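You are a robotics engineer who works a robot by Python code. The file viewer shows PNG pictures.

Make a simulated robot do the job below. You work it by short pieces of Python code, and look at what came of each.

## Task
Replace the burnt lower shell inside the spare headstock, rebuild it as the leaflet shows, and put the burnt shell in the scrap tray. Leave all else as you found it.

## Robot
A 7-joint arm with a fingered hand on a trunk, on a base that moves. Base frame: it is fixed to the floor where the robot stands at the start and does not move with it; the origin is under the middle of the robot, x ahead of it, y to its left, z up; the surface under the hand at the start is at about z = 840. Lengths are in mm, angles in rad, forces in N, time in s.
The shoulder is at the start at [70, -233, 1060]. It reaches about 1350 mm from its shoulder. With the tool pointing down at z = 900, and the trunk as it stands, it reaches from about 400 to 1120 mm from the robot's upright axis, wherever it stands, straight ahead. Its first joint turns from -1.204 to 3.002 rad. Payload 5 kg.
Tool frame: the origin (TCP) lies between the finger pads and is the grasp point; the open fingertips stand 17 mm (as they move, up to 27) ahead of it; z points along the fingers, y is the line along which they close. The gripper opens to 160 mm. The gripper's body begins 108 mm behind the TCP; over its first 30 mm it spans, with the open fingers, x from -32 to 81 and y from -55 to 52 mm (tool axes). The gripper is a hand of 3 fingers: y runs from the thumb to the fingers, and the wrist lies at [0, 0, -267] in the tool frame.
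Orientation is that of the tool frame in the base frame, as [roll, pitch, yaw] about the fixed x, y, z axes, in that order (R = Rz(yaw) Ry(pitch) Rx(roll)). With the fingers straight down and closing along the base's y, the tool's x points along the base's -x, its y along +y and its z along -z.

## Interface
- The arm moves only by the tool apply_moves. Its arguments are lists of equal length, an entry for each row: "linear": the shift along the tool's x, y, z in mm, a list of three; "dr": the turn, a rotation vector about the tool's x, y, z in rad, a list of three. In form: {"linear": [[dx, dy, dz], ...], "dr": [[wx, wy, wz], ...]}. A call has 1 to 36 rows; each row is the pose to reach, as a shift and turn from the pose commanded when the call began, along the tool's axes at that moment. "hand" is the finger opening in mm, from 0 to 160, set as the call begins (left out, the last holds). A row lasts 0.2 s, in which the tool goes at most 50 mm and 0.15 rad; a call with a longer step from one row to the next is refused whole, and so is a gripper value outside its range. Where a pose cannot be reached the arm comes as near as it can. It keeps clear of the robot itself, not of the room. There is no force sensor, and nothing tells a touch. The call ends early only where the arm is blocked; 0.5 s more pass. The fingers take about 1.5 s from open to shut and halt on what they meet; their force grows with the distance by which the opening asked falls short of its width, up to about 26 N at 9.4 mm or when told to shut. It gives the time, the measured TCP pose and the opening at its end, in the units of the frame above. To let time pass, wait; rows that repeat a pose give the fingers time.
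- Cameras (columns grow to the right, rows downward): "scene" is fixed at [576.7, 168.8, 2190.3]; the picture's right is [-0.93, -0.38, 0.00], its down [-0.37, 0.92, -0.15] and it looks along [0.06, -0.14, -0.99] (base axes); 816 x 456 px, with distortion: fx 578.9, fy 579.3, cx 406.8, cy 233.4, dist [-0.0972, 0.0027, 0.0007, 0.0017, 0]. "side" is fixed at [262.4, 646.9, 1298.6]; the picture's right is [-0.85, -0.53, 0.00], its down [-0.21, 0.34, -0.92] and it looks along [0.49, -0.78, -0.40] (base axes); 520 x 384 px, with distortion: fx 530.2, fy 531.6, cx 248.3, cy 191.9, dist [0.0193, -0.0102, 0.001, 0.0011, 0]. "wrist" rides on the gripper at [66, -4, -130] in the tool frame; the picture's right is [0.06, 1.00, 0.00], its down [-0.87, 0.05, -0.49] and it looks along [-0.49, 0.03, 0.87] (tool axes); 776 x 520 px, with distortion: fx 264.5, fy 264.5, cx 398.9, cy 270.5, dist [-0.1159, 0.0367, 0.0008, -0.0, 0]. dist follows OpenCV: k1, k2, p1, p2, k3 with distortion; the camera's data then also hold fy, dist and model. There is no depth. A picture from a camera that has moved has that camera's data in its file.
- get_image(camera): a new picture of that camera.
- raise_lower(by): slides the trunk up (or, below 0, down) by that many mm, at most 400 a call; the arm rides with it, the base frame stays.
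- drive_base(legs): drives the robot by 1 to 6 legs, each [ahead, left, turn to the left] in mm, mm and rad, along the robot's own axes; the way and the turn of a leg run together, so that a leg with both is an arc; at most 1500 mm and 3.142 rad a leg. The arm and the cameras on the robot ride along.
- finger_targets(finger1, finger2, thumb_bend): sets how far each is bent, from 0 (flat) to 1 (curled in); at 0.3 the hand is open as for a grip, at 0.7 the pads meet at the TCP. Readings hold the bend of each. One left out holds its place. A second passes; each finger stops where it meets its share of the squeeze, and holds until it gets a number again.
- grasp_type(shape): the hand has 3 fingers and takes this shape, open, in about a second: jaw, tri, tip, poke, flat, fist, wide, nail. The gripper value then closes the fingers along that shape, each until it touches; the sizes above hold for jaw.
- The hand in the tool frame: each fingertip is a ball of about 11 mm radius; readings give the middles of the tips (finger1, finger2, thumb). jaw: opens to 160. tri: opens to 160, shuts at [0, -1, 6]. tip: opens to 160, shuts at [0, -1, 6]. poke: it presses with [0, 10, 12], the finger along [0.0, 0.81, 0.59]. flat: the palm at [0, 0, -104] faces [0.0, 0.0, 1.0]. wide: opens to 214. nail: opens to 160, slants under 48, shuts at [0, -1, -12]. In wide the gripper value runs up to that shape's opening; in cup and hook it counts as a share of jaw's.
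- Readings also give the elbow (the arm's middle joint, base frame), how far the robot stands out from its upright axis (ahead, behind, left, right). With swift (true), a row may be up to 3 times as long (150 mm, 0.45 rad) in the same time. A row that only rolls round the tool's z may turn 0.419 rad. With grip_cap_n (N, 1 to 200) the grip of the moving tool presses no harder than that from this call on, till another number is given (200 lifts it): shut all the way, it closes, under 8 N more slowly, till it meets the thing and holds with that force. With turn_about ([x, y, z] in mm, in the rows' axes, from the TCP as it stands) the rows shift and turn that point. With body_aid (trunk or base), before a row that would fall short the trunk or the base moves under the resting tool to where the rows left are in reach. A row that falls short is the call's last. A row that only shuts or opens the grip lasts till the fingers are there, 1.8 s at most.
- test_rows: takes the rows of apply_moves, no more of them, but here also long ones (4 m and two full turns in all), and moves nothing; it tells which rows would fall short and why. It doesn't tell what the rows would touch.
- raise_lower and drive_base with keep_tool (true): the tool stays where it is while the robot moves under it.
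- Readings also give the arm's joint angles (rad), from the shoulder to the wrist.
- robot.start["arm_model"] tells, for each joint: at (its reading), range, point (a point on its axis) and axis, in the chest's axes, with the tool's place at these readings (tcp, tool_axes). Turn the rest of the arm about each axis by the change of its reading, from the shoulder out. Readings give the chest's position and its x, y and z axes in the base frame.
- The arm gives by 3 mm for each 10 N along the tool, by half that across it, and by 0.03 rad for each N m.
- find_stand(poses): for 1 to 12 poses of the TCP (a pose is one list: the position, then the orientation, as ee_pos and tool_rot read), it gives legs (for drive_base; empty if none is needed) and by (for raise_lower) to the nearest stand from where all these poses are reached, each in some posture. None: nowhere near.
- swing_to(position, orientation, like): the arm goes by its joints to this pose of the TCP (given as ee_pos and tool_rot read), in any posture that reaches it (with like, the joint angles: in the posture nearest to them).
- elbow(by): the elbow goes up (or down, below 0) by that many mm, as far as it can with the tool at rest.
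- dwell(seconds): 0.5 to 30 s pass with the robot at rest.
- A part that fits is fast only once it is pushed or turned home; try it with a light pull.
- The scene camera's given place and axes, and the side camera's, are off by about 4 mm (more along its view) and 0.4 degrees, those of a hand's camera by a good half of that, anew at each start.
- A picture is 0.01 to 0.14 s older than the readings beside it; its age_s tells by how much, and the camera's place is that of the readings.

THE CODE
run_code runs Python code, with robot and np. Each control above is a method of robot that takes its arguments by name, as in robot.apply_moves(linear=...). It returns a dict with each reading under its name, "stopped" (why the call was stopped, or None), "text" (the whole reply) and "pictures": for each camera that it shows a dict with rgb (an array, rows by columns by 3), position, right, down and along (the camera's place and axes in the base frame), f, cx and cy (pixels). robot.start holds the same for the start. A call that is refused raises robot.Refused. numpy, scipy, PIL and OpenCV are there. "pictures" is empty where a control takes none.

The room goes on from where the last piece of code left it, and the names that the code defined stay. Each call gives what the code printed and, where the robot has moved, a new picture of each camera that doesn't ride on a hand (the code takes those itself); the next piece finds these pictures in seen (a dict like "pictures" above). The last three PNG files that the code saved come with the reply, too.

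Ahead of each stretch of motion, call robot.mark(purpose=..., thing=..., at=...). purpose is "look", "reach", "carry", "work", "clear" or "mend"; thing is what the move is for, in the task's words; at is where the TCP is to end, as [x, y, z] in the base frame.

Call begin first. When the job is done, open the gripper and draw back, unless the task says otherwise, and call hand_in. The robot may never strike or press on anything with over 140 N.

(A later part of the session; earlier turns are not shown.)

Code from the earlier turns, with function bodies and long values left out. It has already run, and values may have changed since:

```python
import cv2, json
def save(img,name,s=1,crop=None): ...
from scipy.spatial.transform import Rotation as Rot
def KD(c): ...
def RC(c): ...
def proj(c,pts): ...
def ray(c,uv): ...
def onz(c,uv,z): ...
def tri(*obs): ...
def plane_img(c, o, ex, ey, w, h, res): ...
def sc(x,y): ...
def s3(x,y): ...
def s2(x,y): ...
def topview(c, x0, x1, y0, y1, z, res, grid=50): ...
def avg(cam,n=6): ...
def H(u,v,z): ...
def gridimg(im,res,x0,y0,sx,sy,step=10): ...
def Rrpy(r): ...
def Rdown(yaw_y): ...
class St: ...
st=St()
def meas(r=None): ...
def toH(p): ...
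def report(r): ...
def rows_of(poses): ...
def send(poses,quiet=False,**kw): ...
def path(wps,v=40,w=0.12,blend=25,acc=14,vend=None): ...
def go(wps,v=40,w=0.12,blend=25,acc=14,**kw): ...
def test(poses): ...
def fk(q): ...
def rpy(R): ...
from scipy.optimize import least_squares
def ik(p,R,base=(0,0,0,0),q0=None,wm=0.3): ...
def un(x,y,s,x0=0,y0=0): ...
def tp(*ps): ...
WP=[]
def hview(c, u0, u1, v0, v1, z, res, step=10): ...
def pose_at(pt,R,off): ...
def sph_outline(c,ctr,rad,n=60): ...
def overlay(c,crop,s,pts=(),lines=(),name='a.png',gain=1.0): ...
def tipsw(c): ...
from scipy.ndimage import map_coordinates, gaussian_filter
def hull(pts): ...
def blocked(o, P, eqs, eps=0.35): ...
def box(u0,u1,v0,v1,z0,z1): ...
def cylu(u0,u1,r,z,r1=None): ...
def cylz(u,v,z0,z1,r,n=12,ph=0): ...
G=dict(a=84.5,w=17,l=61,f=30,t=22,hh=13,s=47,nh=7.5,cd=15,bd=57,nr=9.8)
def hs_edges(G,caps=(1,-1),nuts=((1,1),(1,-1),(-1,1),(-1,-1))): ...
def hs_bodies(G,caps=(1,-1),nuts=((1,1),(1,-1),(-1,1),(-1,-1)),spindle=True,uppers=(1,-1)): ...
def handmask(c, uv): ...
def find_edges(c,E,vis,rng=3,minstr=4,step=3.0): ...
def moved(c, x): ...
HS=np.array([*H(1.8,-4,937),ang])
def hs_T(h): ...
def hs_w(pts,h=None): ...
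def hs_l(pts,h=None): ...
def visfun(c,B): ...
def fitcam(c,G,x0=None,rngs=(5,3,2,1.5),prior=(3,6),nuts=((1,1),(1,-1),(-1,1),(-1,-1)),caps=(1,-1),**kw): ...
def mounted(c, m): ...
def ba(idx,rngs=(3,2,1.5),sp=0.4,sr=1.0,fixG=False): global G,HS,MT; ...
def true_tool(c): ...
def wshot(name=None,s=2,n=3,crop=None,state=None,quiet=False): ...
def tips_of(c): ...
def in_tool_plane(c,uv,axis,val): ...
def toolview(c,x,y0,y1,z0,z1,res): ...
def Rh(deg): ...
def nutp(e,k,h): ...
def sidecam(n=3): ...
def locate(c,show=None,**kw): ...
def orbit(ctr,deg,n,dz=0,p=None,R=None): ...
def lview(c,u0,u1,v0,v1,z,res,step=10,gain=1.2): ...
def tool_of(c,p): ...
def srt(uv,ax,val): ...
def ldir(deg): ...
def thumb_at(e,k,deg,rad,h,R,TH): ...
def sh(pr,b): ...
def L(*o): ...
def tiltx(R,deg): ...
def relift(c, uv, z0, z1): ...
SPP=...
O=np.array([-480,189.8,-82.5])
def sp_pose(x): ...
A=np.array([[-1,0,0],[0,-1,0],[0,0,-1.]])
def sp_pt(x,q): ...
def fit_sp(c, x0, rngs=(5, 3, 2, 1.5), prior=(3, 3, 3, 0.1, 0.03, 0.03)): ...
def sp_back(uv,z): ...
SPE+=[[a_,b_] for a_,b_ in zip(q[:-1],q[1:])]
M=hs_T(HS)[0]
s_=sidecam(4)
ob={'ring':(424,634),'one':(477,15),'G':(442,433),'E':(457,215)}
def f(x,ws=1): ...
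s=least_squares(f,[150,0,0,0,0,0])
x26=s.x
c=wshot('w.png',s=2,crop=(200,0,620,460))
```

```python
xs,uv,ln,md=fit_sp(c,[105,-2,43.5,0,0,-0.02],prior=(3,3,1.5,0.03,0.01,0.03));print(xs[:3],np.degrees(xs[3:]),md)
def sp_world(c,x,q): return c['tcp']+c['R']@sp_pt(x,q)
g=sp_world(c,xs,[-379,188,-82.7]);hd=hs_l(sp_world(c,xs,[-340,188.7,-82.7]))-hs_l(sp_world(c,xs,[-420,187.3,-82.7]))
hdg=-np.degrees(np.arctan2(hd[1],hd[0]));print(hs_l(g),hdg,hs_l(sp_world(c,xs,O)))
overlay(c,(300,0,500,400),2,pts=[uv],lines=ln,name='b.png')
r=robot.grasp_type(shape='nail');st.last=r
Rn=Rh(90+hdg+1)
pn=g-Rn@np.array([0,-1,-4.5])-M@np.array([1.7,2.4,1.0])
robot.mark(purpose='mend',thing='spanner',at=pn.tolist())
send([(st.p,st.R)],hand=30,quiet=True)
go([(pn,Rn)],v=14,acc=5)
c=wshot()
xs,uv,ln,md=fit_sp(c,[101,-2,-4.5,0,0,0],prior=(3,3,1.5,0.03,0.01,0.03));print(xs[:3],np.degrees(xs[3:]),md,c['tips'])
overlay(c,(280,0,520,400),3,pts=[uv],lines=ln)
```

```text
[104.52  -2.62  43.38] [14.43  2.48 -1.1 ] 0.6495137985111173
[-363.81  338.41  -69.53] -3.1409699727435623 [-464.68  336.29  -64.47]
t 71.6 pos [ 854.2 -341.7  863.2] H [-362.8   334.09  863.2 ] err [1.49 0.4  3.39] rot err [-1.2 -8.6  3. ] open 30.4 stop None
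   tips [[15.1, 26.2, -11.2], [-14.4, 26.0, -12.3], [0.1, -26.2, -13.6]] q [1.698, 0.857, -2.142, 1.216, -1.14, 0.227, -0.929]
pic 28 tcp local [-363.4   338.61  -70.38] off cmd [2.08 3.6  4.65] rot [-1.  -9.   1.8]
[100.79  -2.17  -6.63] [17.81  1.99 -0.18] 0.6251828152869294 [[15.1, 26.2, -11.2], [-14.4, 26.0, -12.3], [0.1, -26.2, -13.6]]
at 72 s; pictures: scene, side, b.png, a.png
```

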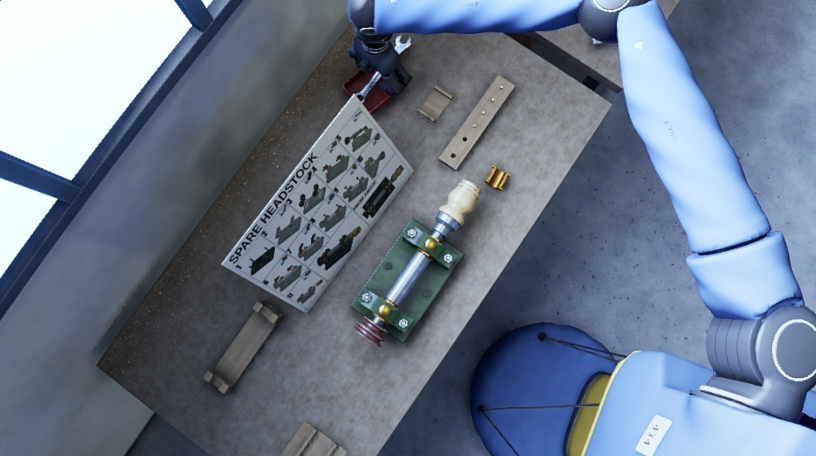

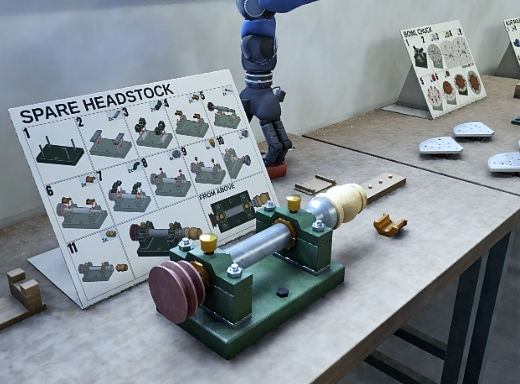

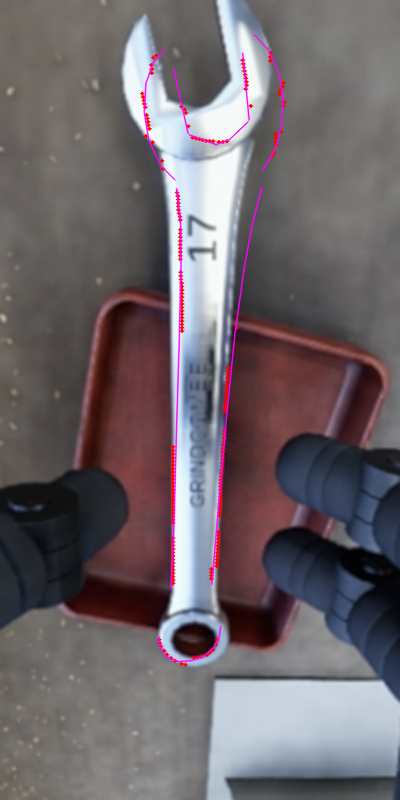

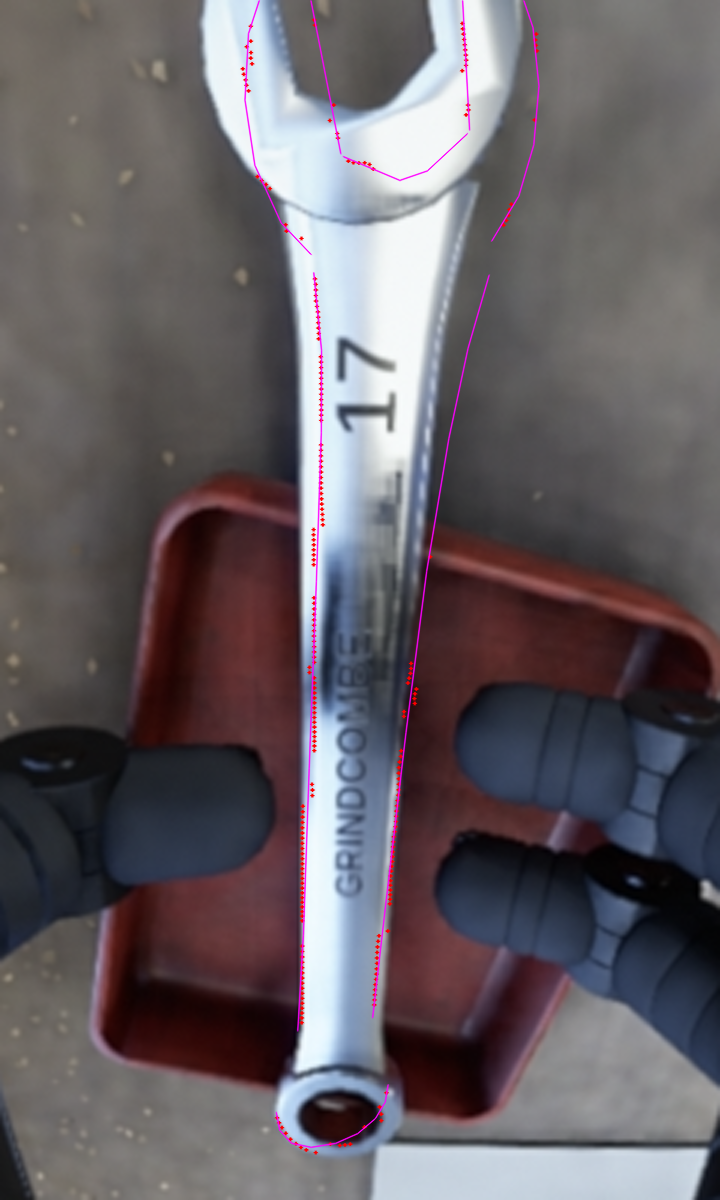

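```python
ob={'corF':(297,93),'corN':(434,47),'sh':(476,183),'back':(368,219),'one':(367,411),'G':(348,884),'E':(364,641),'ring':(339,1113)}
def fit_pts(c,ob,s,x0,y0,init):
    def f(x): return np.concatenate([proj(c,c['tcp']+c['R']@sp_pt(x,SPP[k]))[0]-un(*uv,s,x0,y0) for k,uv in ob.items()]+[[x[3]*10]])
    r=least_squares(f,init);print(r.x[:3],np.degrees(r.x[3:]),np.abs(r.fun).max());return r.x
x28=fit_pts(c,ob,3,280,0,[105,-5,-5,0,0,0])
def sp_search(c,x0,span=(8,8,6),zs=None):
    # coarse search on edge strength before the fine fit
    g=c['rgb'].astype(float).mean(2);g=gaussian_filter(g,1.0);gy,gx=np.gradient(g)
    E0=np.array([[SPP['tipN']*.8+SPP['corN']*.2,SPP['corN']],[SPP['tipF']*.8+SPP['corF']*.2,SPP['corF']]]+SPE)
    Pq=np.concatenate([E0[:,0]*(1-s)+E0[:,1]*s for s in(.17,.5,.83)]);Dq=np.concatenate([E0[:,1]-E0[:,0]]*3);Dq/=np.linalg.norm(Dq,axis=1)[:,None]
    def score(x):
        R_,t=sp_pose(x);W=lambda q:((q-O)@A.T@R_.T+t)@c['R'].T+c['tcp']
        uv=proj(c,W(Pq));tg=proj(c,W(Pq+Dq*.2))-uv;tg/=np.linalg.norm(tg,axis=1)[:,None]
        a=map_coordinates(gx,[uv[:,1],uv[:,0]],order=1)*-tg[:,1]+map_coordinates(gy,[uv[:,1],uv[:,0]],order=1)*tg[:,0]
        return -np.sqrt(np.abs(a)).sum()
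    from scipy.optimize import differential_evolution
    sp=np.array(list(span)+[0.35,0.08,0.08])
    r=differential_evolution(score,list(zip(x0-sp,x0+sp)),seed=1,maxiter=60,popsize=12,tol=1e-3,polish=False)
    return r.x
def spanner(c,x0,show=True,span=(8,8,6)):
    x1=sp_search(c,np.array(x0,float),span)
    xs,uv,ln,md=fit_sp(c,x1,rngs=(2.5,2,1.5));print('spanner in hand',xs[:3],np.degrees(xs[3:]),'md',round(md,2),'n',len(uv),'shaft at x=0',sp_pt(xs,[-480+xs[0],188,-82.7]))
    if show: overlay(c,(280,0,520,400),2,pts=[uv],lines=ln,name='sp.png')
    return xs
xs=spanner(c,[104,-3,-5,0,0,0])
```

```text
[108.71  -6.68  -0.96] [-0.32 -2.92 -2.05] 3.6451073491991792
spanner in hand [108.2   -6.71  -2.38] [-2.55 -0.59 -1.93] md 0.27 n 371 shaft at x=0 [ 0.13 -1.29 -3.45]
at 72 s; pictures: sp.png
```

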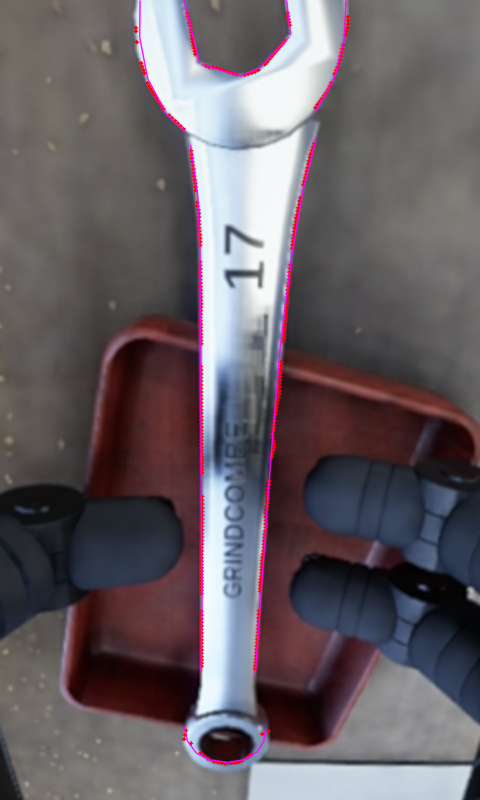

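```python
R1=st.R@Rot.from_rotvec([0,0,np.radians(-2)]).as_matrix()
p1=st.p+[0,0,6.0]
send([(p1,st.R),(p1+st.R@np.array([5,0,0]),R1),(p1+st.R@np.array([10,0,0]),R1)])
c=wshot();xs=spanner(c,[98,-3,-2,0,0,0],show=False)
send([(st.p,st.R)],hand=0,grip_cap_n=6)
c=wshot();xs=spanner(c,xs);print(st.last['bend'])
```

```text
t 72.7 pos [ 851.5 -350.9  866.6] H [-372.37  333.46  866.6 ] err [1.33 0.87 0.79] rot err [-0.3 -1.6  3.1] open 30.5 stop None
   tips [[15.1, 26.2, -11.2], [-14.4, 26.0, -12.3], [0.0, -27.0, -12.7]] q [1.705, 0.862, -2.15, 1.208, -1.147, 0.237, -0.979]
pic 29 tcp local [-374.88  336.82  -67.45] off cmd [0.59 2.18 1.58] rot [-0.4 -1.9  2.6]
spanner in hand [98.05 -3.9  -0.7 ] [ 0.96 -0.56 -0.01] md 0.33 n 415 shaft at x=0 [ 0.   -2.08 -1.42]
t 74.2 pos [ 851.5 -350.8  866.7] H [-372.27  333.44  866.7 ] err [1.33 0.97 0.89] rot err [-0.3 -1.6  3.1] open 12.7 stop None
   tips [[14.7, 16.6, -12.5], [-14.4, 16.2, -12.5], [-0.3, -18.8, -13.5]] q [1.705, 0.86, -2.15, 1.208, -1.147, 0.237, -0.977]
pic 30 tcp local [-374.7   336.76  -67.25] off cmd [0.77 2.12 1.77] rot [-0.5 -1.7  2.5]
spanner in hand [97.47 -5.07 -0.83] [ 0.94 -0.58 -1.01] md 0.36 n 359 shaft at x=0 [ 0.05 -1.55 -1.58]
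[0.72, 0.72, 0.57]
at 74 s; pictures: scene, side, sp.png
```

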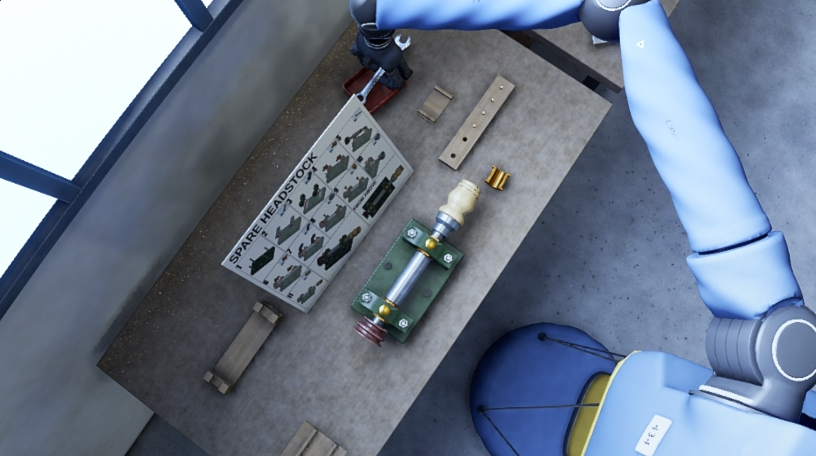

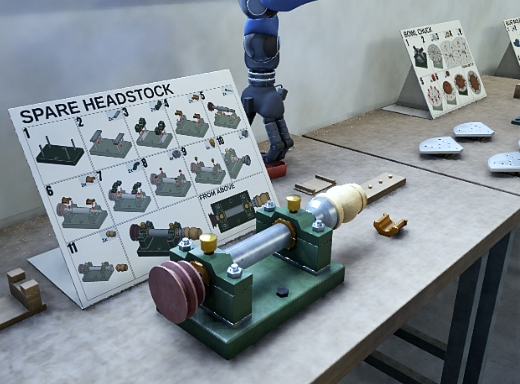

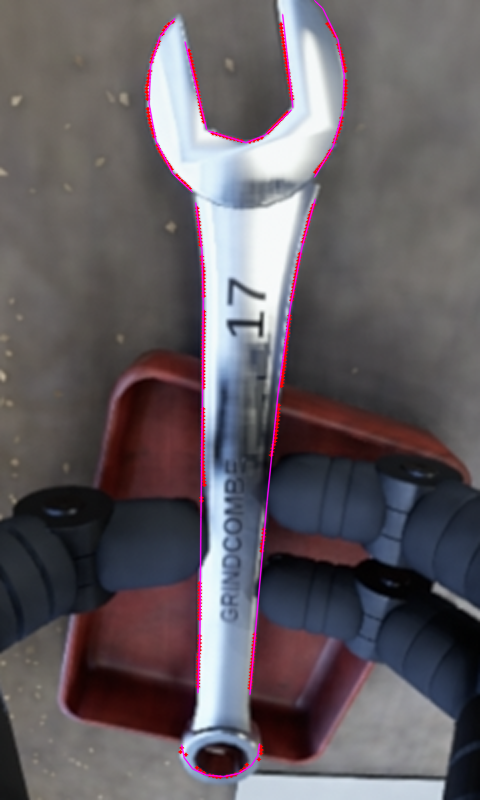

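```python
send([(st.p,st.R)]*4,hand=0,grip_cap_n=15)
c=wshot();xs=spanner(c,xs,show=False);print(st.last['bend'])
send([(st.p,st.R)]*4,hand=0,grip_cap_n=200)
c=wshot();xs=spanner(c,xs);print(st.last['bend'])
```

```text
t 75.1 pos [ 853.1 -351.7  867. ] H [-372.8  335.2  867. ] err [2.93 0.07 1.19] rot err [-0.3 -1.6  3.1] open 11.2 stop None
   tips [[15.3, 15.2, -11.4], [-15.3, 14.6, -12.1], [0.3, -19.5, -12.4]] q [1.707, 0.862, -2.15, 1.208, -1.147, 0.237, -0.977]
pic 31 tcp local [-373.75  337.95  -66.53] off cmd [1.71 3.31 2.5 ] rot [-1.6 -1.5  2.6]
spanner in hand [97.45 -5.57  0.33] [ 1.01 -0.72 -1.16] md 0.34 n 355 shaft at x=0 [ 0.06 -1.79 -0.65]
[0.73, 0.73, 0.57]
t 76.0 pos [ 853.1 -351.7  867. ] H [-372.8  335.2  867. ] err [2.93 0.07 1.19] rot err [-0.3 -1.6  3.1] open 11.2 stop None
   tips [[15.3, 15.2, -11.4], [-15.3, 14.6, -12.1], [0.3, -19.5, -12.4]] q [1.707, 0.86, -2.15, 1.208, -1.147, 0.237, -0.977]
pic 32 tcp local [-373.77  337.95  -66.53] off cmd [1.69 3.31 2.49] rot [-1.7 -1.4  2.6]
spanner in hand [97.45 -5.58  0.26] [ 0.88 -0.69 -1.17] md 0.35 n 353 shaft at x=0 [ 0.06 -1.79 -0.68]
[0.73, 0.73, 0.57]
at 76 s; pictures: scene, side, sp.png
```

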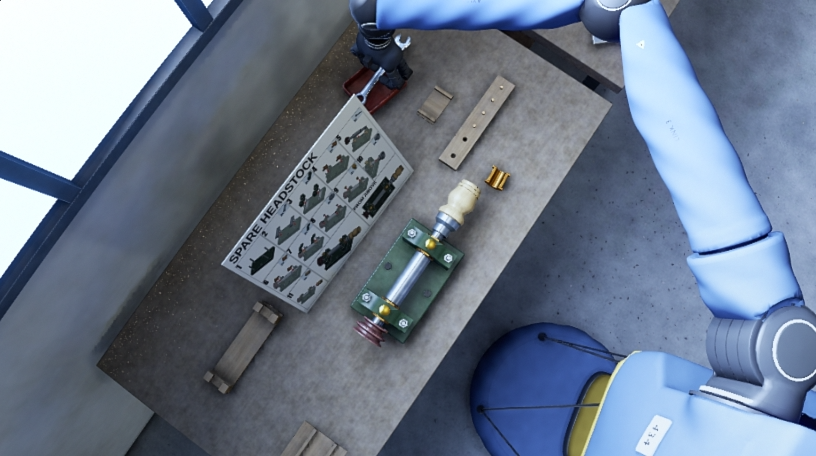

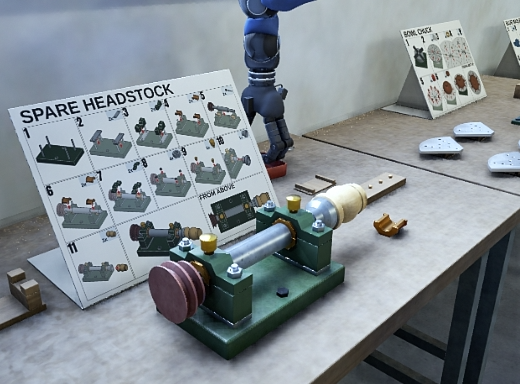

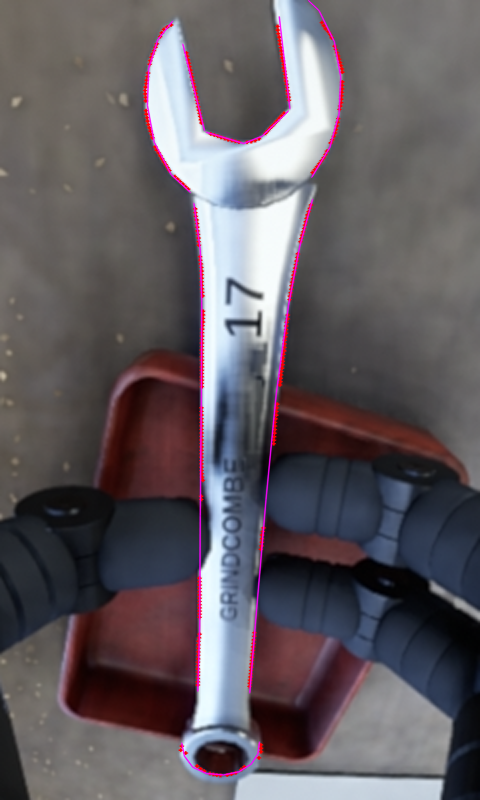

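```python
robot.mark(purpose='carry',thing='spanner',at=(st.p+[0,0,9]).tolist())
send([(st.p+[0,0,z],st.R) for z in(3,6,9)])
c=wshot();xs=spanner(c,xs,show=False);print(st.last['bend'])
st.last=robot.dwell(seconds=3);report(st.last)
c=wshot();xs=spanner(c,xs);print(st.last['bend'])
s_=sidecam(4);save(s_['rgb'],'b.png',9,(245,115,335,195))
```

```text
t 77.1 pos [ 851.8 -350.5  873.2] H [-371.91  333.67  873.2 ] err [ 1.63  1.27 -1.61] rot err [-0.3 -1.6  3.1] open 9.8 stop None
   tips [[14.8, 14.6, -12.4], [-15.1, 14.5, -11.7], [0.3, -19.5, -12.4]] q [1.717, 0.867, -2.147, 1.218, -1.159, 0.236, -0.977]
pic 33 tcp local [-374.63  337.81  -59.44] off cmd [0.83 3.17 0.58] rot [-1.8 -1.1  2.3]
spanner in hand [97.45 -5.5   2.14] [ 2.36 -0.23 -1.07] md 0.38 n 347 shaft at x=0 [ 0.05 -1.89  2.05]
[0.73, 0.73, 0.58]
t 80.1 pos [ 852.3 -350.4  873.2] H [-371.71  334.13  873.2 ] err [ 2.13  1.37 -1.61] rot err [-0.3 -1.6  3.1] open 6.5 stop None
   tips [[15.3, 13.7, -10.8], [-15.2, 14.0, -10.8], [-0.2, -17.3, -12.6]] q [1.717, 0.866, -2.147, 1.216, -1.159, 0.237, -0.977]
pic 34 tcp local [-374.4   338.28  -59.53] off cmd [1.07 3.64 0.5 ] rot [-1.6 -1.2  2.5]
spanner in hand [97.48 -5.43  2.53] [ 2.87  0.11 -1.04] md 0.35 n 340 shaft at x=0 [ 0.05 -1.88  3.06]
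[0.73, 0.73, 0.58]
at 80 s; pictures: scene, side, sp.png, b.png
```

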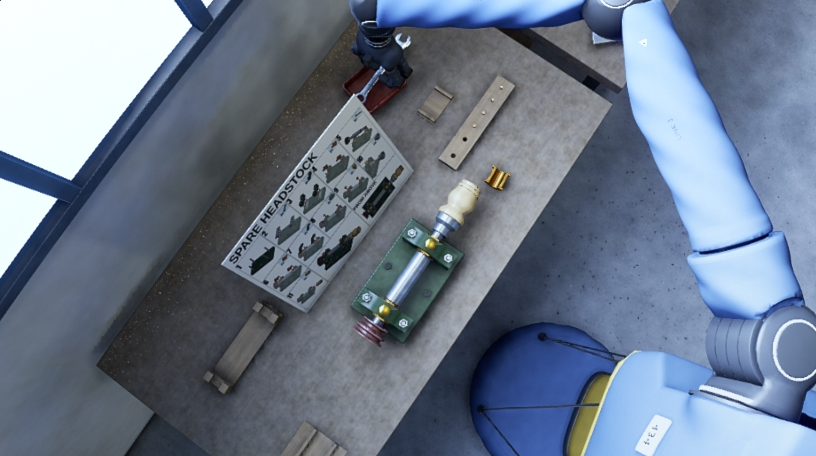

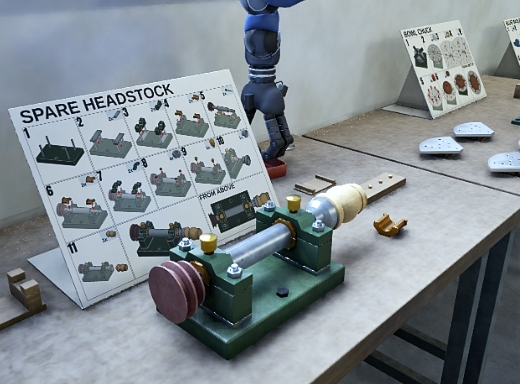

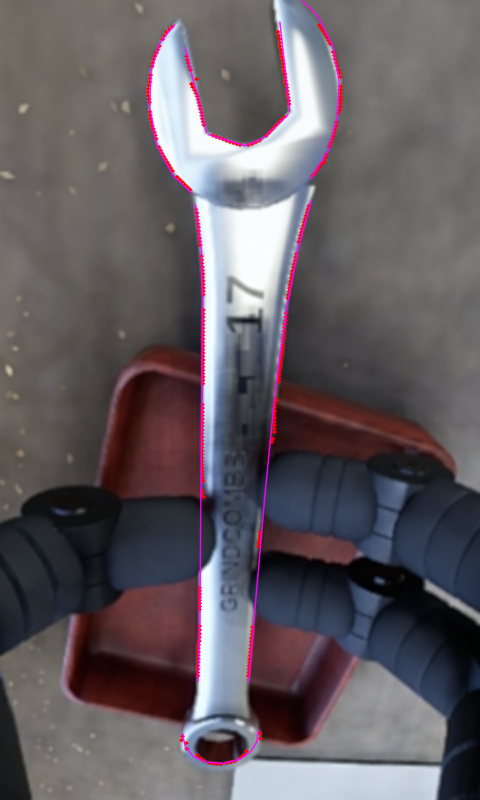

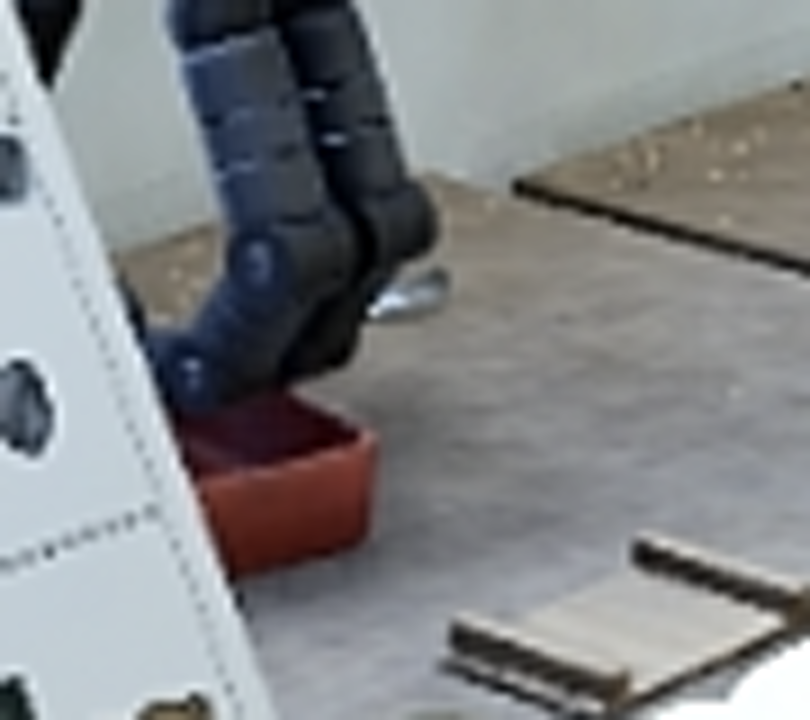

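```python
st.last=robot.dwell(seconds=4);report(st.last)
c=wshot();xs=spanner(c,xs,show=False);print(st.last['bend'])
ims=[]
for i in(30,34,35):
    ims.append(cv2.resize((255*(WP[i]['rgb'][215:325,345:455]/255.)**(1/1.6)).astype(np.uint8),None,fx=5,fy=5,interpolation=cv2.INTER_CUBIC))
save(np.hstack(ims),'a.png')
```

```text
t 84.1 pos [ 852.3 -350.4  873.2] H [-371.71  334.13  873.2 ] err [ 2.13  1.37 -1.61] rot err [-0.3 -1.6  3.1] open 6.5 stop None
   tips [[15.3, 13.7, -10.8], [-15.2, 14.0, -10.8], [-0.2, -17.3, -12.6]] q [1.717, 0.866, -2.147, 1.216, -1.159, 0.237, -0.977]
pic 35 tcp local [-374.4   338.28  -59.53] off cmd [1.07 3.64 0.5 ] rot [-1.6 -1.2  2.5]
spanner in hand [97.48 -5.43  2.51] [ 2.93  0.12 -1.04] md 0.35 n 340 shaft at x=0 [ 0.05 -1.88  3.05]
[0.73, 0.73, 0.58]
at 84 s; pictures: scene, side, a.png
```

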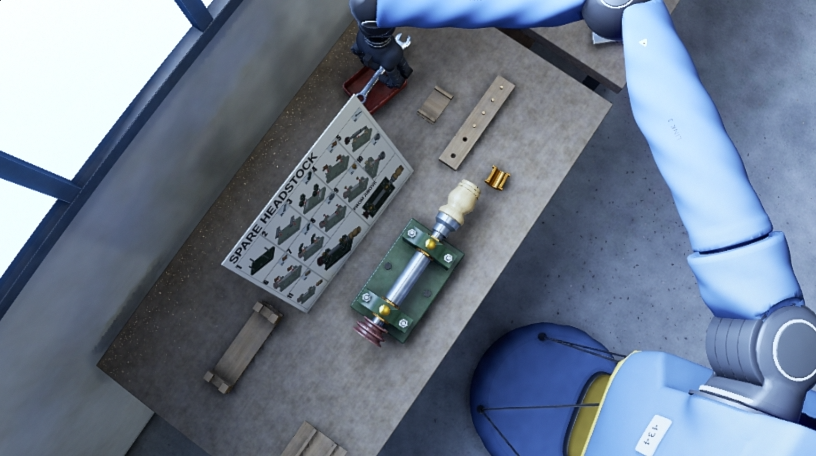

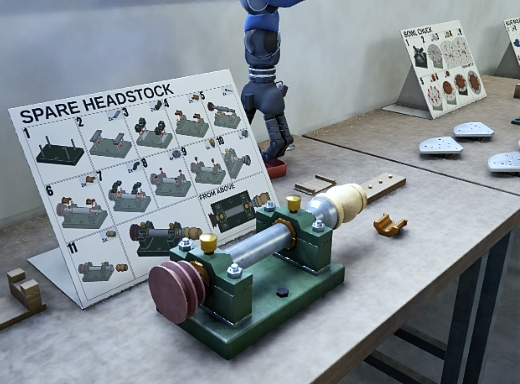

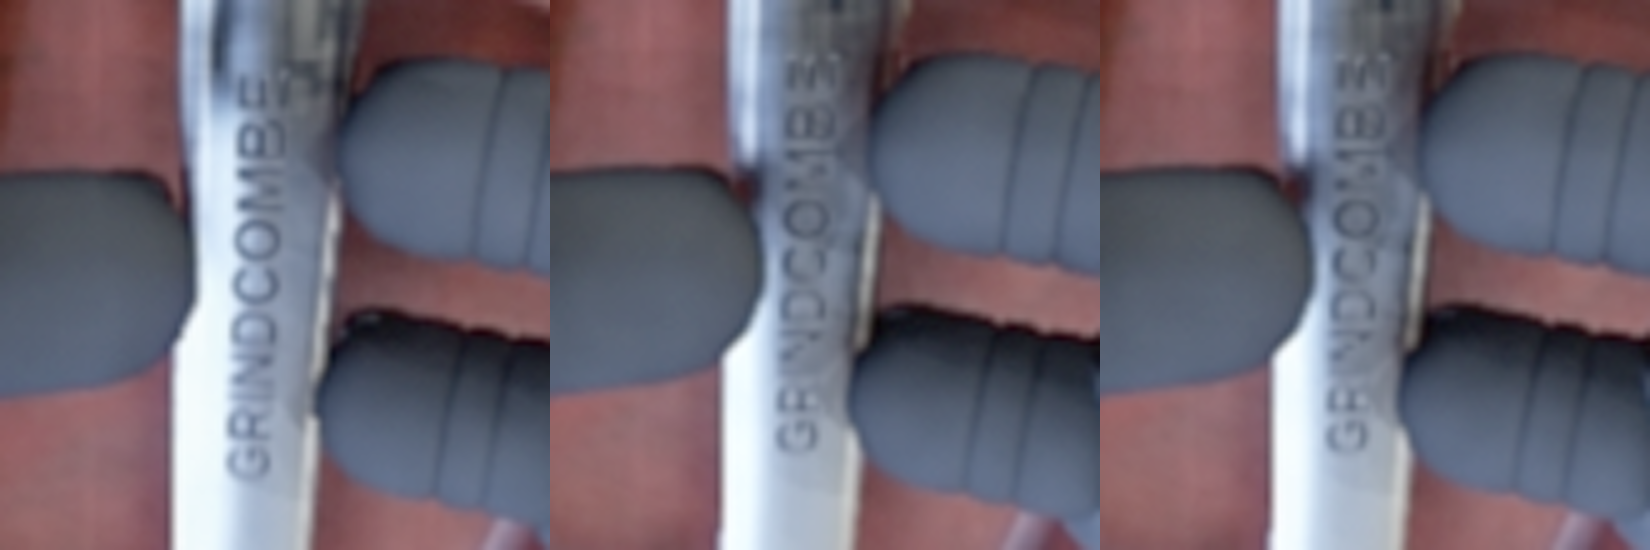

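```python
jd=((SPP['tipN']-SPP['corN'])+(SPP['tipF']-SPP['corF']));jd[2]=0;jd/=np.linalg.norm(jd)
JC=(SPP['corN']+SPP['corF'])/2+jd*4.9;JC[2]=-82.7
print('jaw dir',jd,np.degrees(np.arctan2(jd[1],-jd[0])),'centre',JC,'width',np.cross(jd,SPP['corN']-SPP['corF'])[2],np.cross(jd,SPP['tipN']-SPP['tipF'])[2],[SPP[k]-JC for k in('tipN','tipF','corN','corF')])
def sp_tool(xs):
    R_,t=sp_pose(xs);return sp_pt(xs,JC),R_@A@jd,R_
def sp_target(xs,e,k,jawhead,out,h,lat=0):
    # hand pose that puts the jaw 'out' mm short of nut (e,k), jaw pointing along heading jawhead, mid-plane at height h
    jc,jv,R_=sp_tool(xs)
    d=ldir(jawhead);zt_=R_[:,2];yv=np.cross(zt_,jv)
    Wm=np.stack([d,np.cross([0,0,-1.],d),[0,0,-1.]],1);R=Wm@np.stack([jv,yv,zt_],1).T
    return nutp(e,k,h)-d*out+ldir(jawhead+90)*lat-R@jc,R
xs0=xs.copy();xs0[3]=0.02
pre=[(st.p+[0,0,90],st.R),(hs_w([-330,60,60]),Rh(120))]
for nm,e,k,j0,j1 in[('Cn',-1,-1,210,330),('Cn',-1,-1,270,335),('Pn',1,-1,270,335),('Pn',1,-1,210,335),('Pf',1,1,150,180),('Cf',-1,1,150,185),('Cf',-1,1,30,60)]:
    ps=[sp_target(xs0,e,k,j0,35,50),sp_target(xs0,e,k,j0,35,5),sp_target(xs0,e,k,j0,0,5)]+[sp_target(xs0,e,k,j,0,5) for j in np.linspace(j0,j1,4)[1:]]+[sp_target(xs0,e,k,j1,30,5)]
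    print(nm,j0,j1,test(pre+ps).split('\n')[0],hs_l(ps[1][0]),hs_l(ps[-1][0]))
```

```text
jaw dir [-0.97  0.26  0.  ] 14.8146779561977 centre [-479.85  189.78  -82.7 ] width 17.53837759483318 19.181417022985656 [array([-15.68,  -5.77,   3.4 ]), array([-10.62,  12.73,   3.4 ]), array([ 2.44, -9.72,  3.4 ]), array([7.04, 7.21, 3.4 ])]
Cn 210 330 every row is in reach [ 38.48 -94.48   8.  ] [-182.52 -129.11    8.  ]
Cn 270 335 would fall short: row 3, 4 (row 3: joint 3, 4 at its end (1 is at the shoulder); short by 67.0 mm and 0.157 rad; another posture of the arm reaches the last pose; with body_aid the robot looks for a place from which the rows are in reach) [ -63.47 -178.09    8.  ] [-189.21 -120.29    8.  ]
Pn 270 335 every row is in reach [ 106.33 -178.09    8.  ] [ -19.41 -120.29    8.  ]
Pn 210 335 every row is in reach [208.28 -94.48   8.  ] [ -19.41 -120.29    8.  ]
Pf 150 180 every row is in reach [186.85 131.61   8.  ] [209.99  69.43   8.  ]
Cf 150 185 every row is in reach [ 17.05 131.61   8.  ] [41.58 58.45  8.  ]
Cf 30 60 every row is in reach [-208.28   94.48    8.  ] [-166.01  145.62    8.  ]
at 84 s; pictures: scene, side
```

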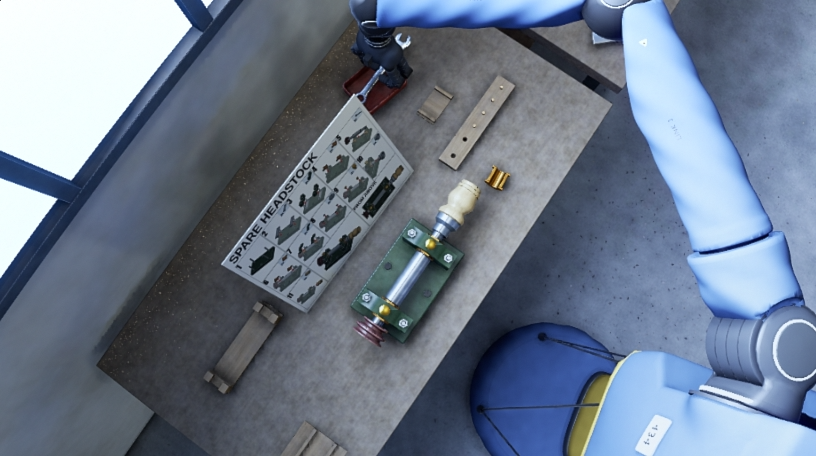

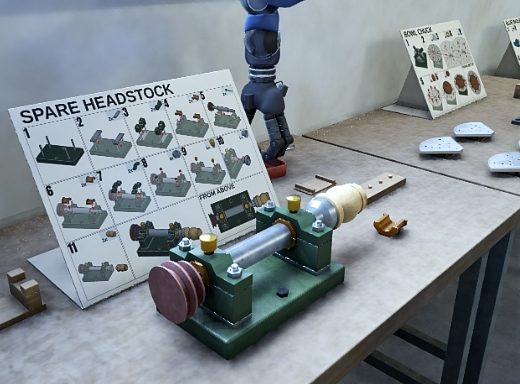

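```python
tg=sp_target(xs0,-1,-1,210,24,18)
robot.mark(purpose='carry',thing='spanner to the cap nut, chuck end, near side',at=tg[0].tolist())
up=sp_target(xs0,-1,-1,210,30,65)
rows=path([(st.p+[0,0,45],st.R,20),(hs_w([-350,200,45]),Rh(92)),(hs_w([-150,-40,85]),Rh(100)),(up[0],up[1],30),(tg[0],tg[1],15)],v=38,acc=7,blend=25)
print(len(rows),test(rows).split('\n')[0])
send(rows)
c=wshot('w.png');xs=spanner(c,xs,show=False);cc=locate(c)
print('jaw local',hs_l(sp_world(cc,xs,JC))-[-G['a'],-G['s'],0])
s_=sidecam(4);save(s_['rgb'],'b.png',6,(220,170,380,300))
```

```text
28 every row is in reach
t 90.0 pos [525.5 134.3 955.3] H [ 29.93 -90.62 955.3 ] err [ 0.58 -0.99 -0.54] rot err [3.1 0.7 3.7] open 6.5 stop None
   tips [[15.3, 13.7, -10.8], [-15.2, 14.0, -10.8], [-0.2, -17.3, -12.6]] q [1.843, 0.564, -2.026, 2.306, -1.189, -0.014, 0.08]
pic 36 tcp local [ 29.04 -86.96  21.6 ] off cmd [0.08 2.02 0.6 ] rot [ 1.8 -1.6  4.5]
spanner in hand [97.35 -6.04  0.61] [ 4.26  0.29 -1.61] md 0.39 n 345 shaft at x=0 [ 0.09 -1.55  1.54]
  fit: tcp shift [ 0.39  1.5  -1.23] rot [ 0.1   0.37 -7.4 ] n 146 md 0.32
jaw local [21.46 -8.14 19.08]
at 90 s; pictures: scene, side, w.png, b.png
```

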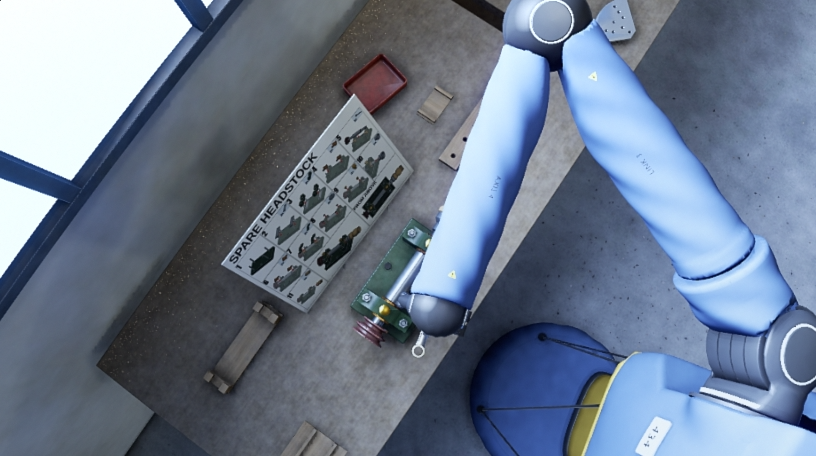

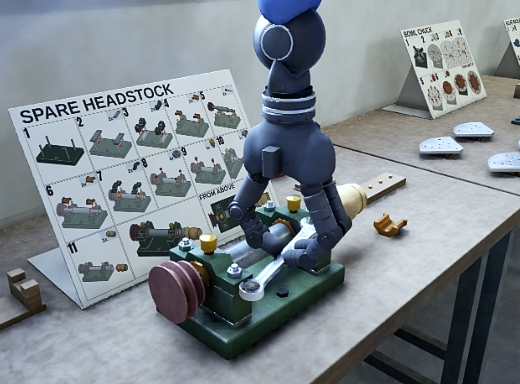

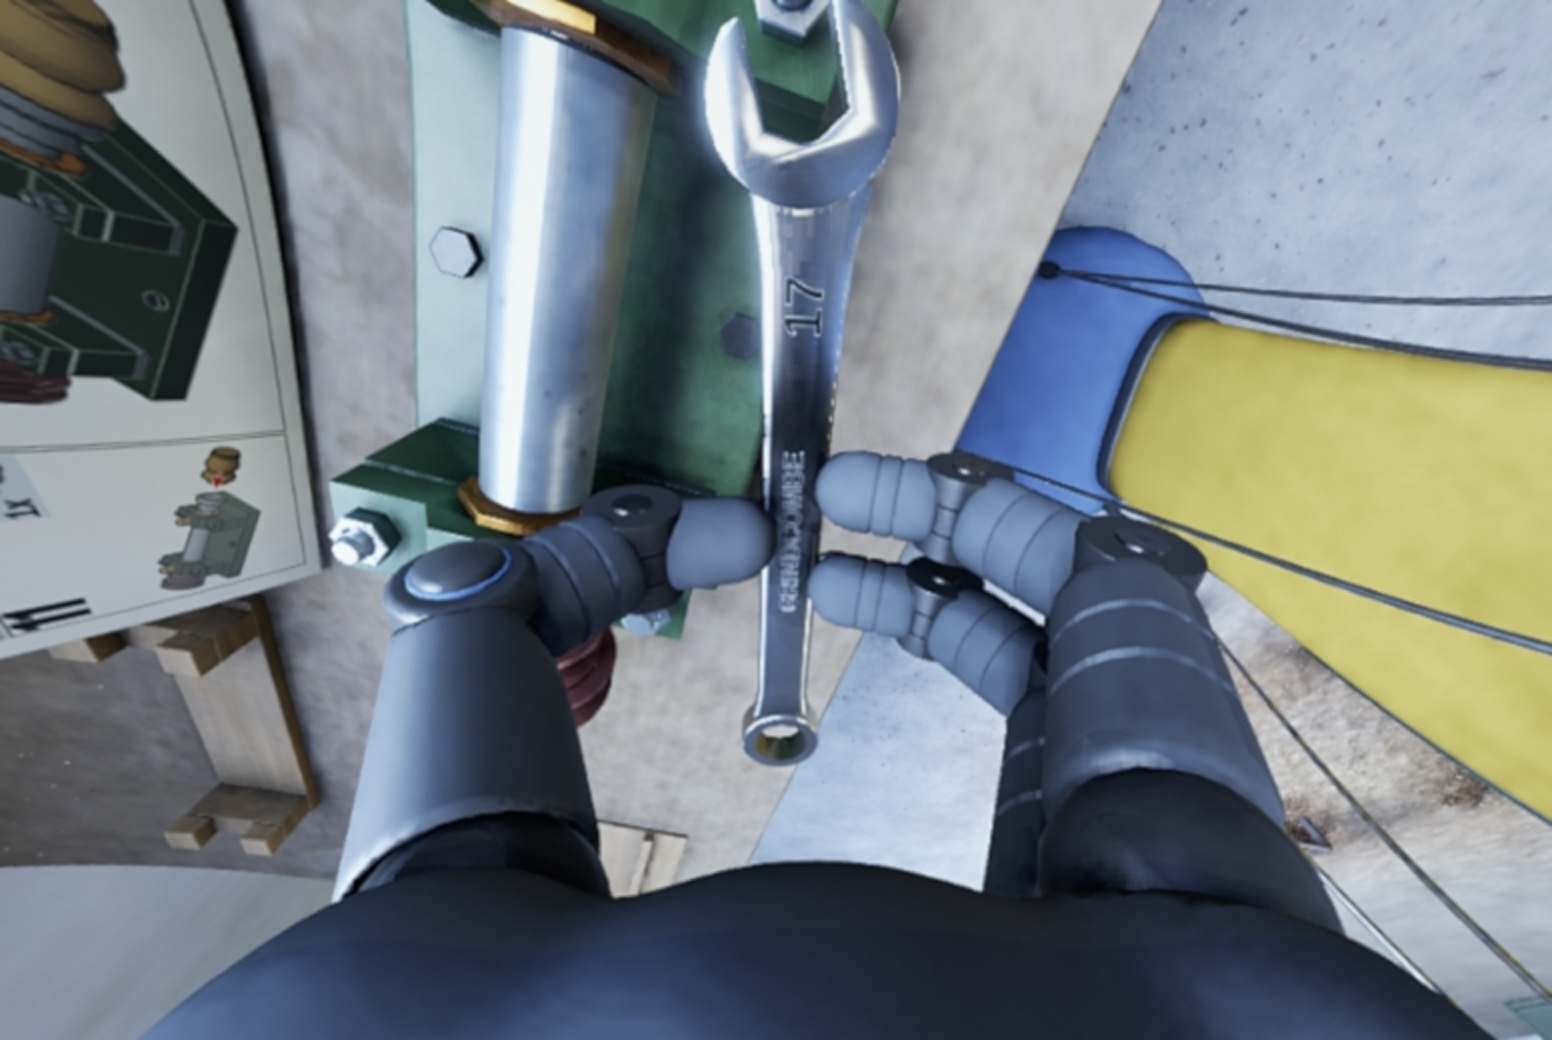

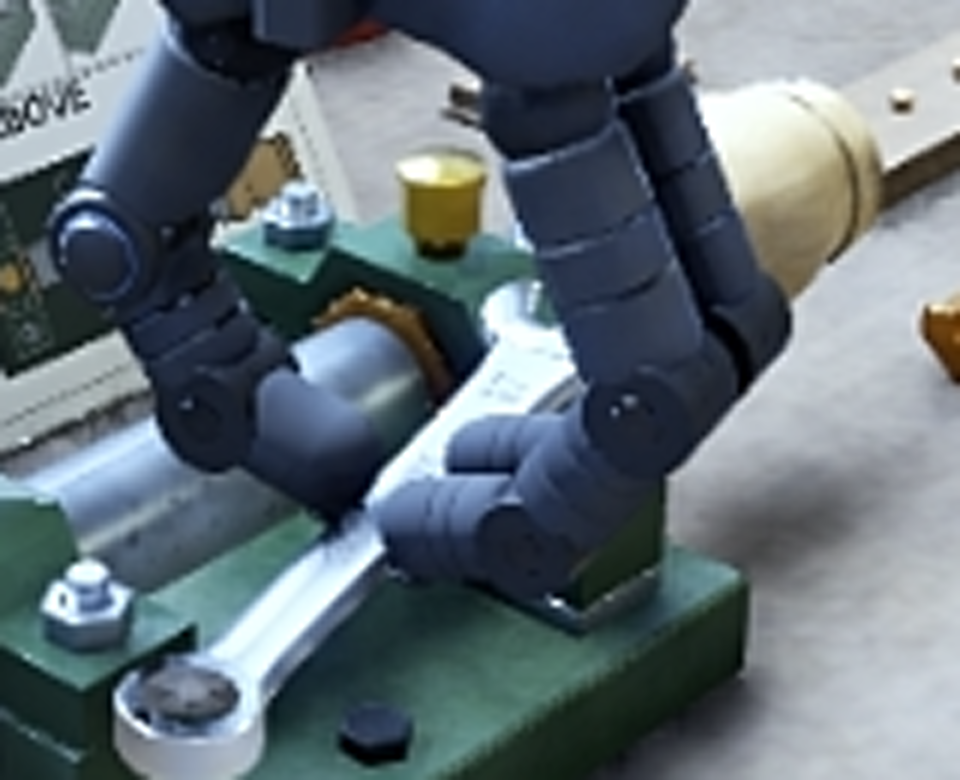

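```python
def sp_lines(cw,c,xs,dz=0):
    E0=np.array([[SPP['tipN'],SPP['corN']],[SPP['tipF'],SPP['corF']]]+SPE)+[0,0,dz]
    ring=[[SPP['ring']+r_*np.array([np.cos(t),np.sin(t),0])+[0,0,dz] for t in np.linspace(0,2*np.pi,25)] for r_ in(13.3,)]
    return [proj(c,[sp_world(cw,xs,q) for q in e]) for e in list(E0)+ring]
def hs_lines(c,**kw): return [proj(c,np.linspace(p,q,5)) for p,q in hs_w(hs_edges(G,**kw))]
overlay(s_,(225,205,325,310),10,lines=sp_lines(cc,s_,xs)+hs_lines(s_),name='b.png')
overlay(cc,(300,0,470,110),7,lines=sp_lines(cc,cc,xs)+hs_lines(cc),name='a.png',gain=1.3)
```

```text
at 90 s; pictures: b.png, a.png
```

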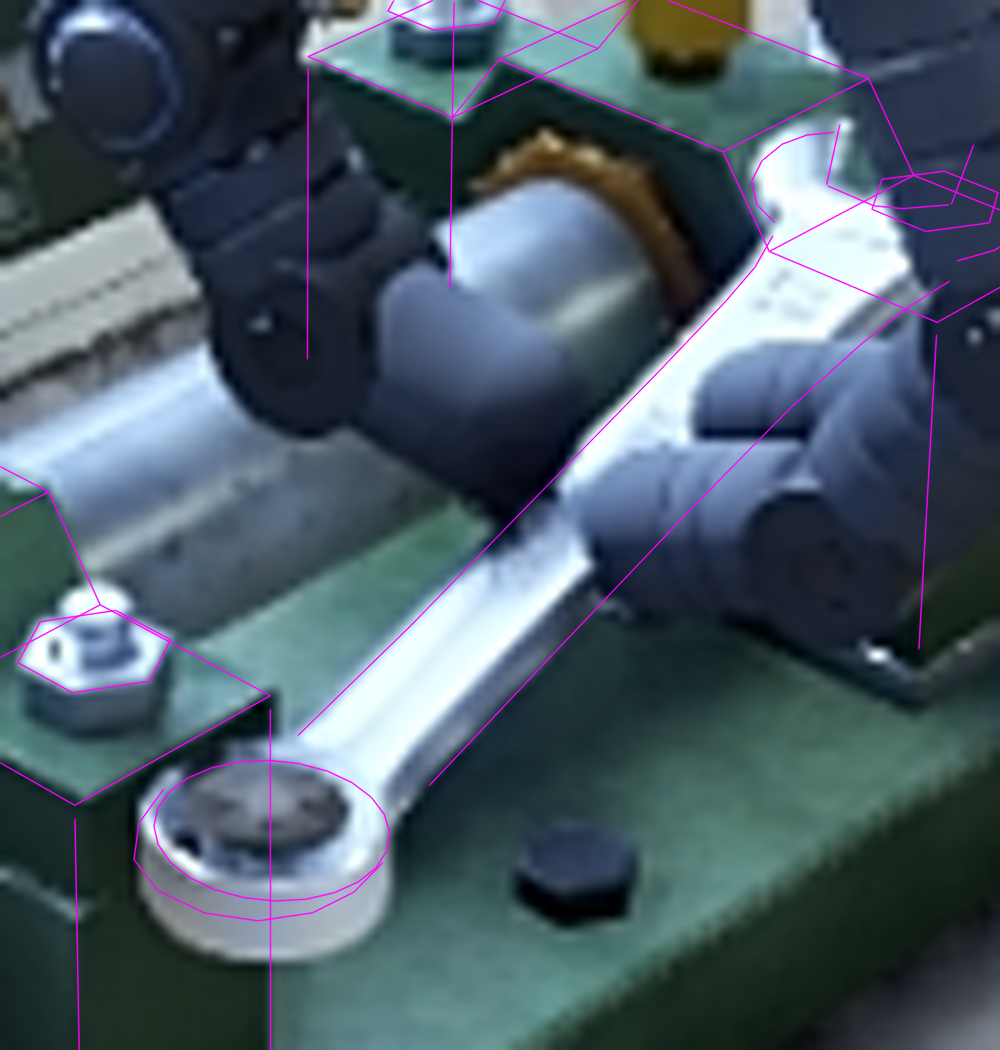

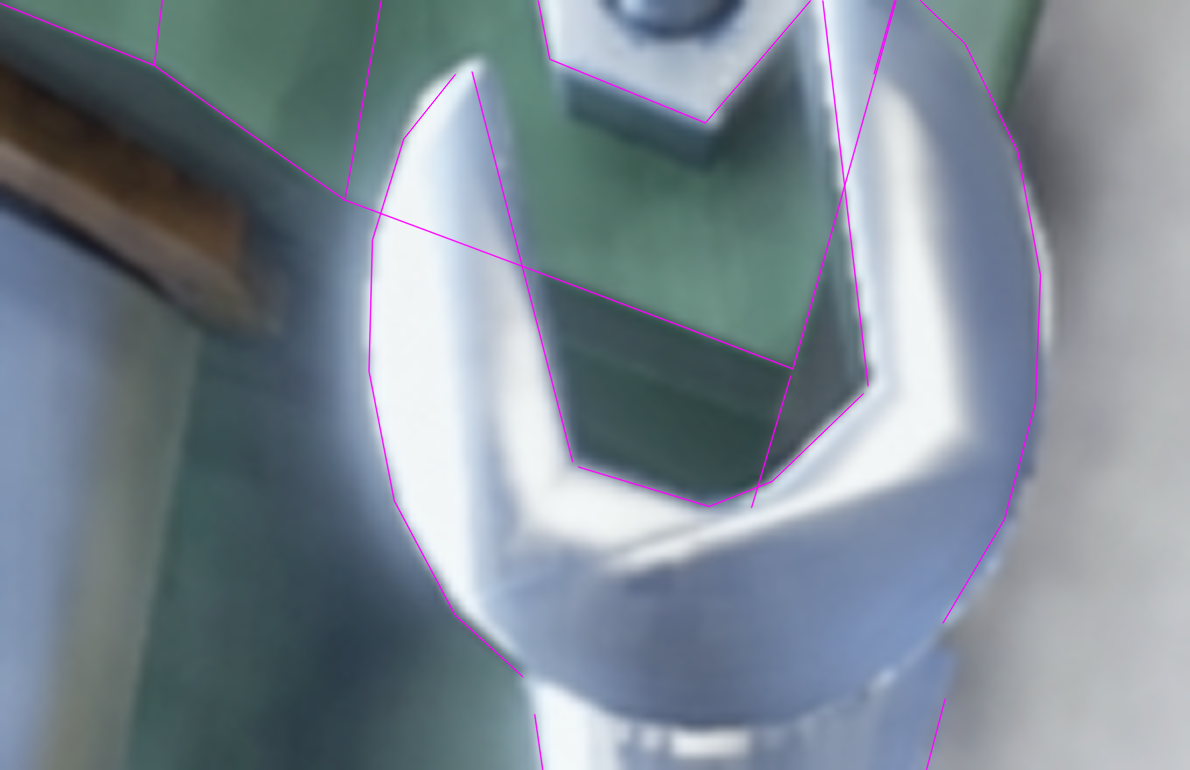

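```python
ZB=1.6   # the spanner stands this much higher than the wrist fit says
def jaw_state(cc,xs,e,k,head):
    p=sp_world(cc,xs,JC)+[0,0,ZB];dv=cc['R']@sp_pose(xs)[0]@A@jd
    d=p-nutp(e,k,0);hh=np.degrees(np.arctan2(dv[1],dv[0])-HS[3])
    return np.array([-d@ldir(head),d@ldir(head+90),d[2],(hh-head+180)%360-180]),p
def jaw_move(js,p,head,out,lat,h,dang=0):
    Rz=Rot.from_euler('z',np.radians(dang-js[3])).as_matrix()
    d=-(out-js[0])*ldir(head)+(lat-js[1])*ldir(head+90)+np.array([0,0,h-js[2]])
    return p+d+Rz@(st.p-p),Rz@st.R
def look(e,k,head,pic=True,nuts=None):
    global c,cc,xs
    c=wshot(quiet=True);xs=spanner(c,xs,show=False,span=(5,6,3));cc=locate(c,**({} if nuts is None else dict(nuts=nuts)))
    js,p=jaw_state(cc,xs,e,k,head);print('jaw: out, lateral, height, angle',js)
    if pic: overlay(cc,(315,0,465,110),6,lines=sp_lines(cc,cc,xs)+hs_lines(cc),name='a.png',gain=1.3)
    return js,p
js,p=jaw_state(cc,xs,-1,-1,210);print(js)
robot.mark(purpose='work',thing='spanner on the cap nut, chuck end, near side',at=sp_target(xs,-1,-1,210,0,5)[0].tolist())
t1=jaw_move(js,p,210,21.5,0,5.0)
go([(t1[0]+[0,0,7],t1[1]),t1],v=7,acc=4,blend=3)
js,p=look(-1,-1,210)
```

```text
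[22.65  3.68 20.68  0.37]
t 92.0 pos [522.2 131.8 938. ] H [ 26.77 -93.3  938.  ] err [-0.19 -1.37 -2.16] rot err [ 1.2 -1.4  4.3] open 6.5 stop None
   tips [[15.3, 13.7, -10.8], [-15.2, 14.0, -10.8], [-0.2, -17.3, -12.6]] q [1.824, 0.56, -2.049, 2.302, -1.176, -0.045, 0.082]
spanner in hand [97.47 -6.13  0.15] [ 3.94  4.21 -2.1 ] md 0.37 n 330 shaft at x=0 [ 0.41 -1.03  7.74]
  fit: tcp shift [-0.04  0.28 -1.37] rot [0.02 0.18 1.03] n 101 md 0.47
jaw: out, lateral, height, angle [22.12 -1.64  3.94  0.93]
at 92 s; pictures: scene, side, a.png
```

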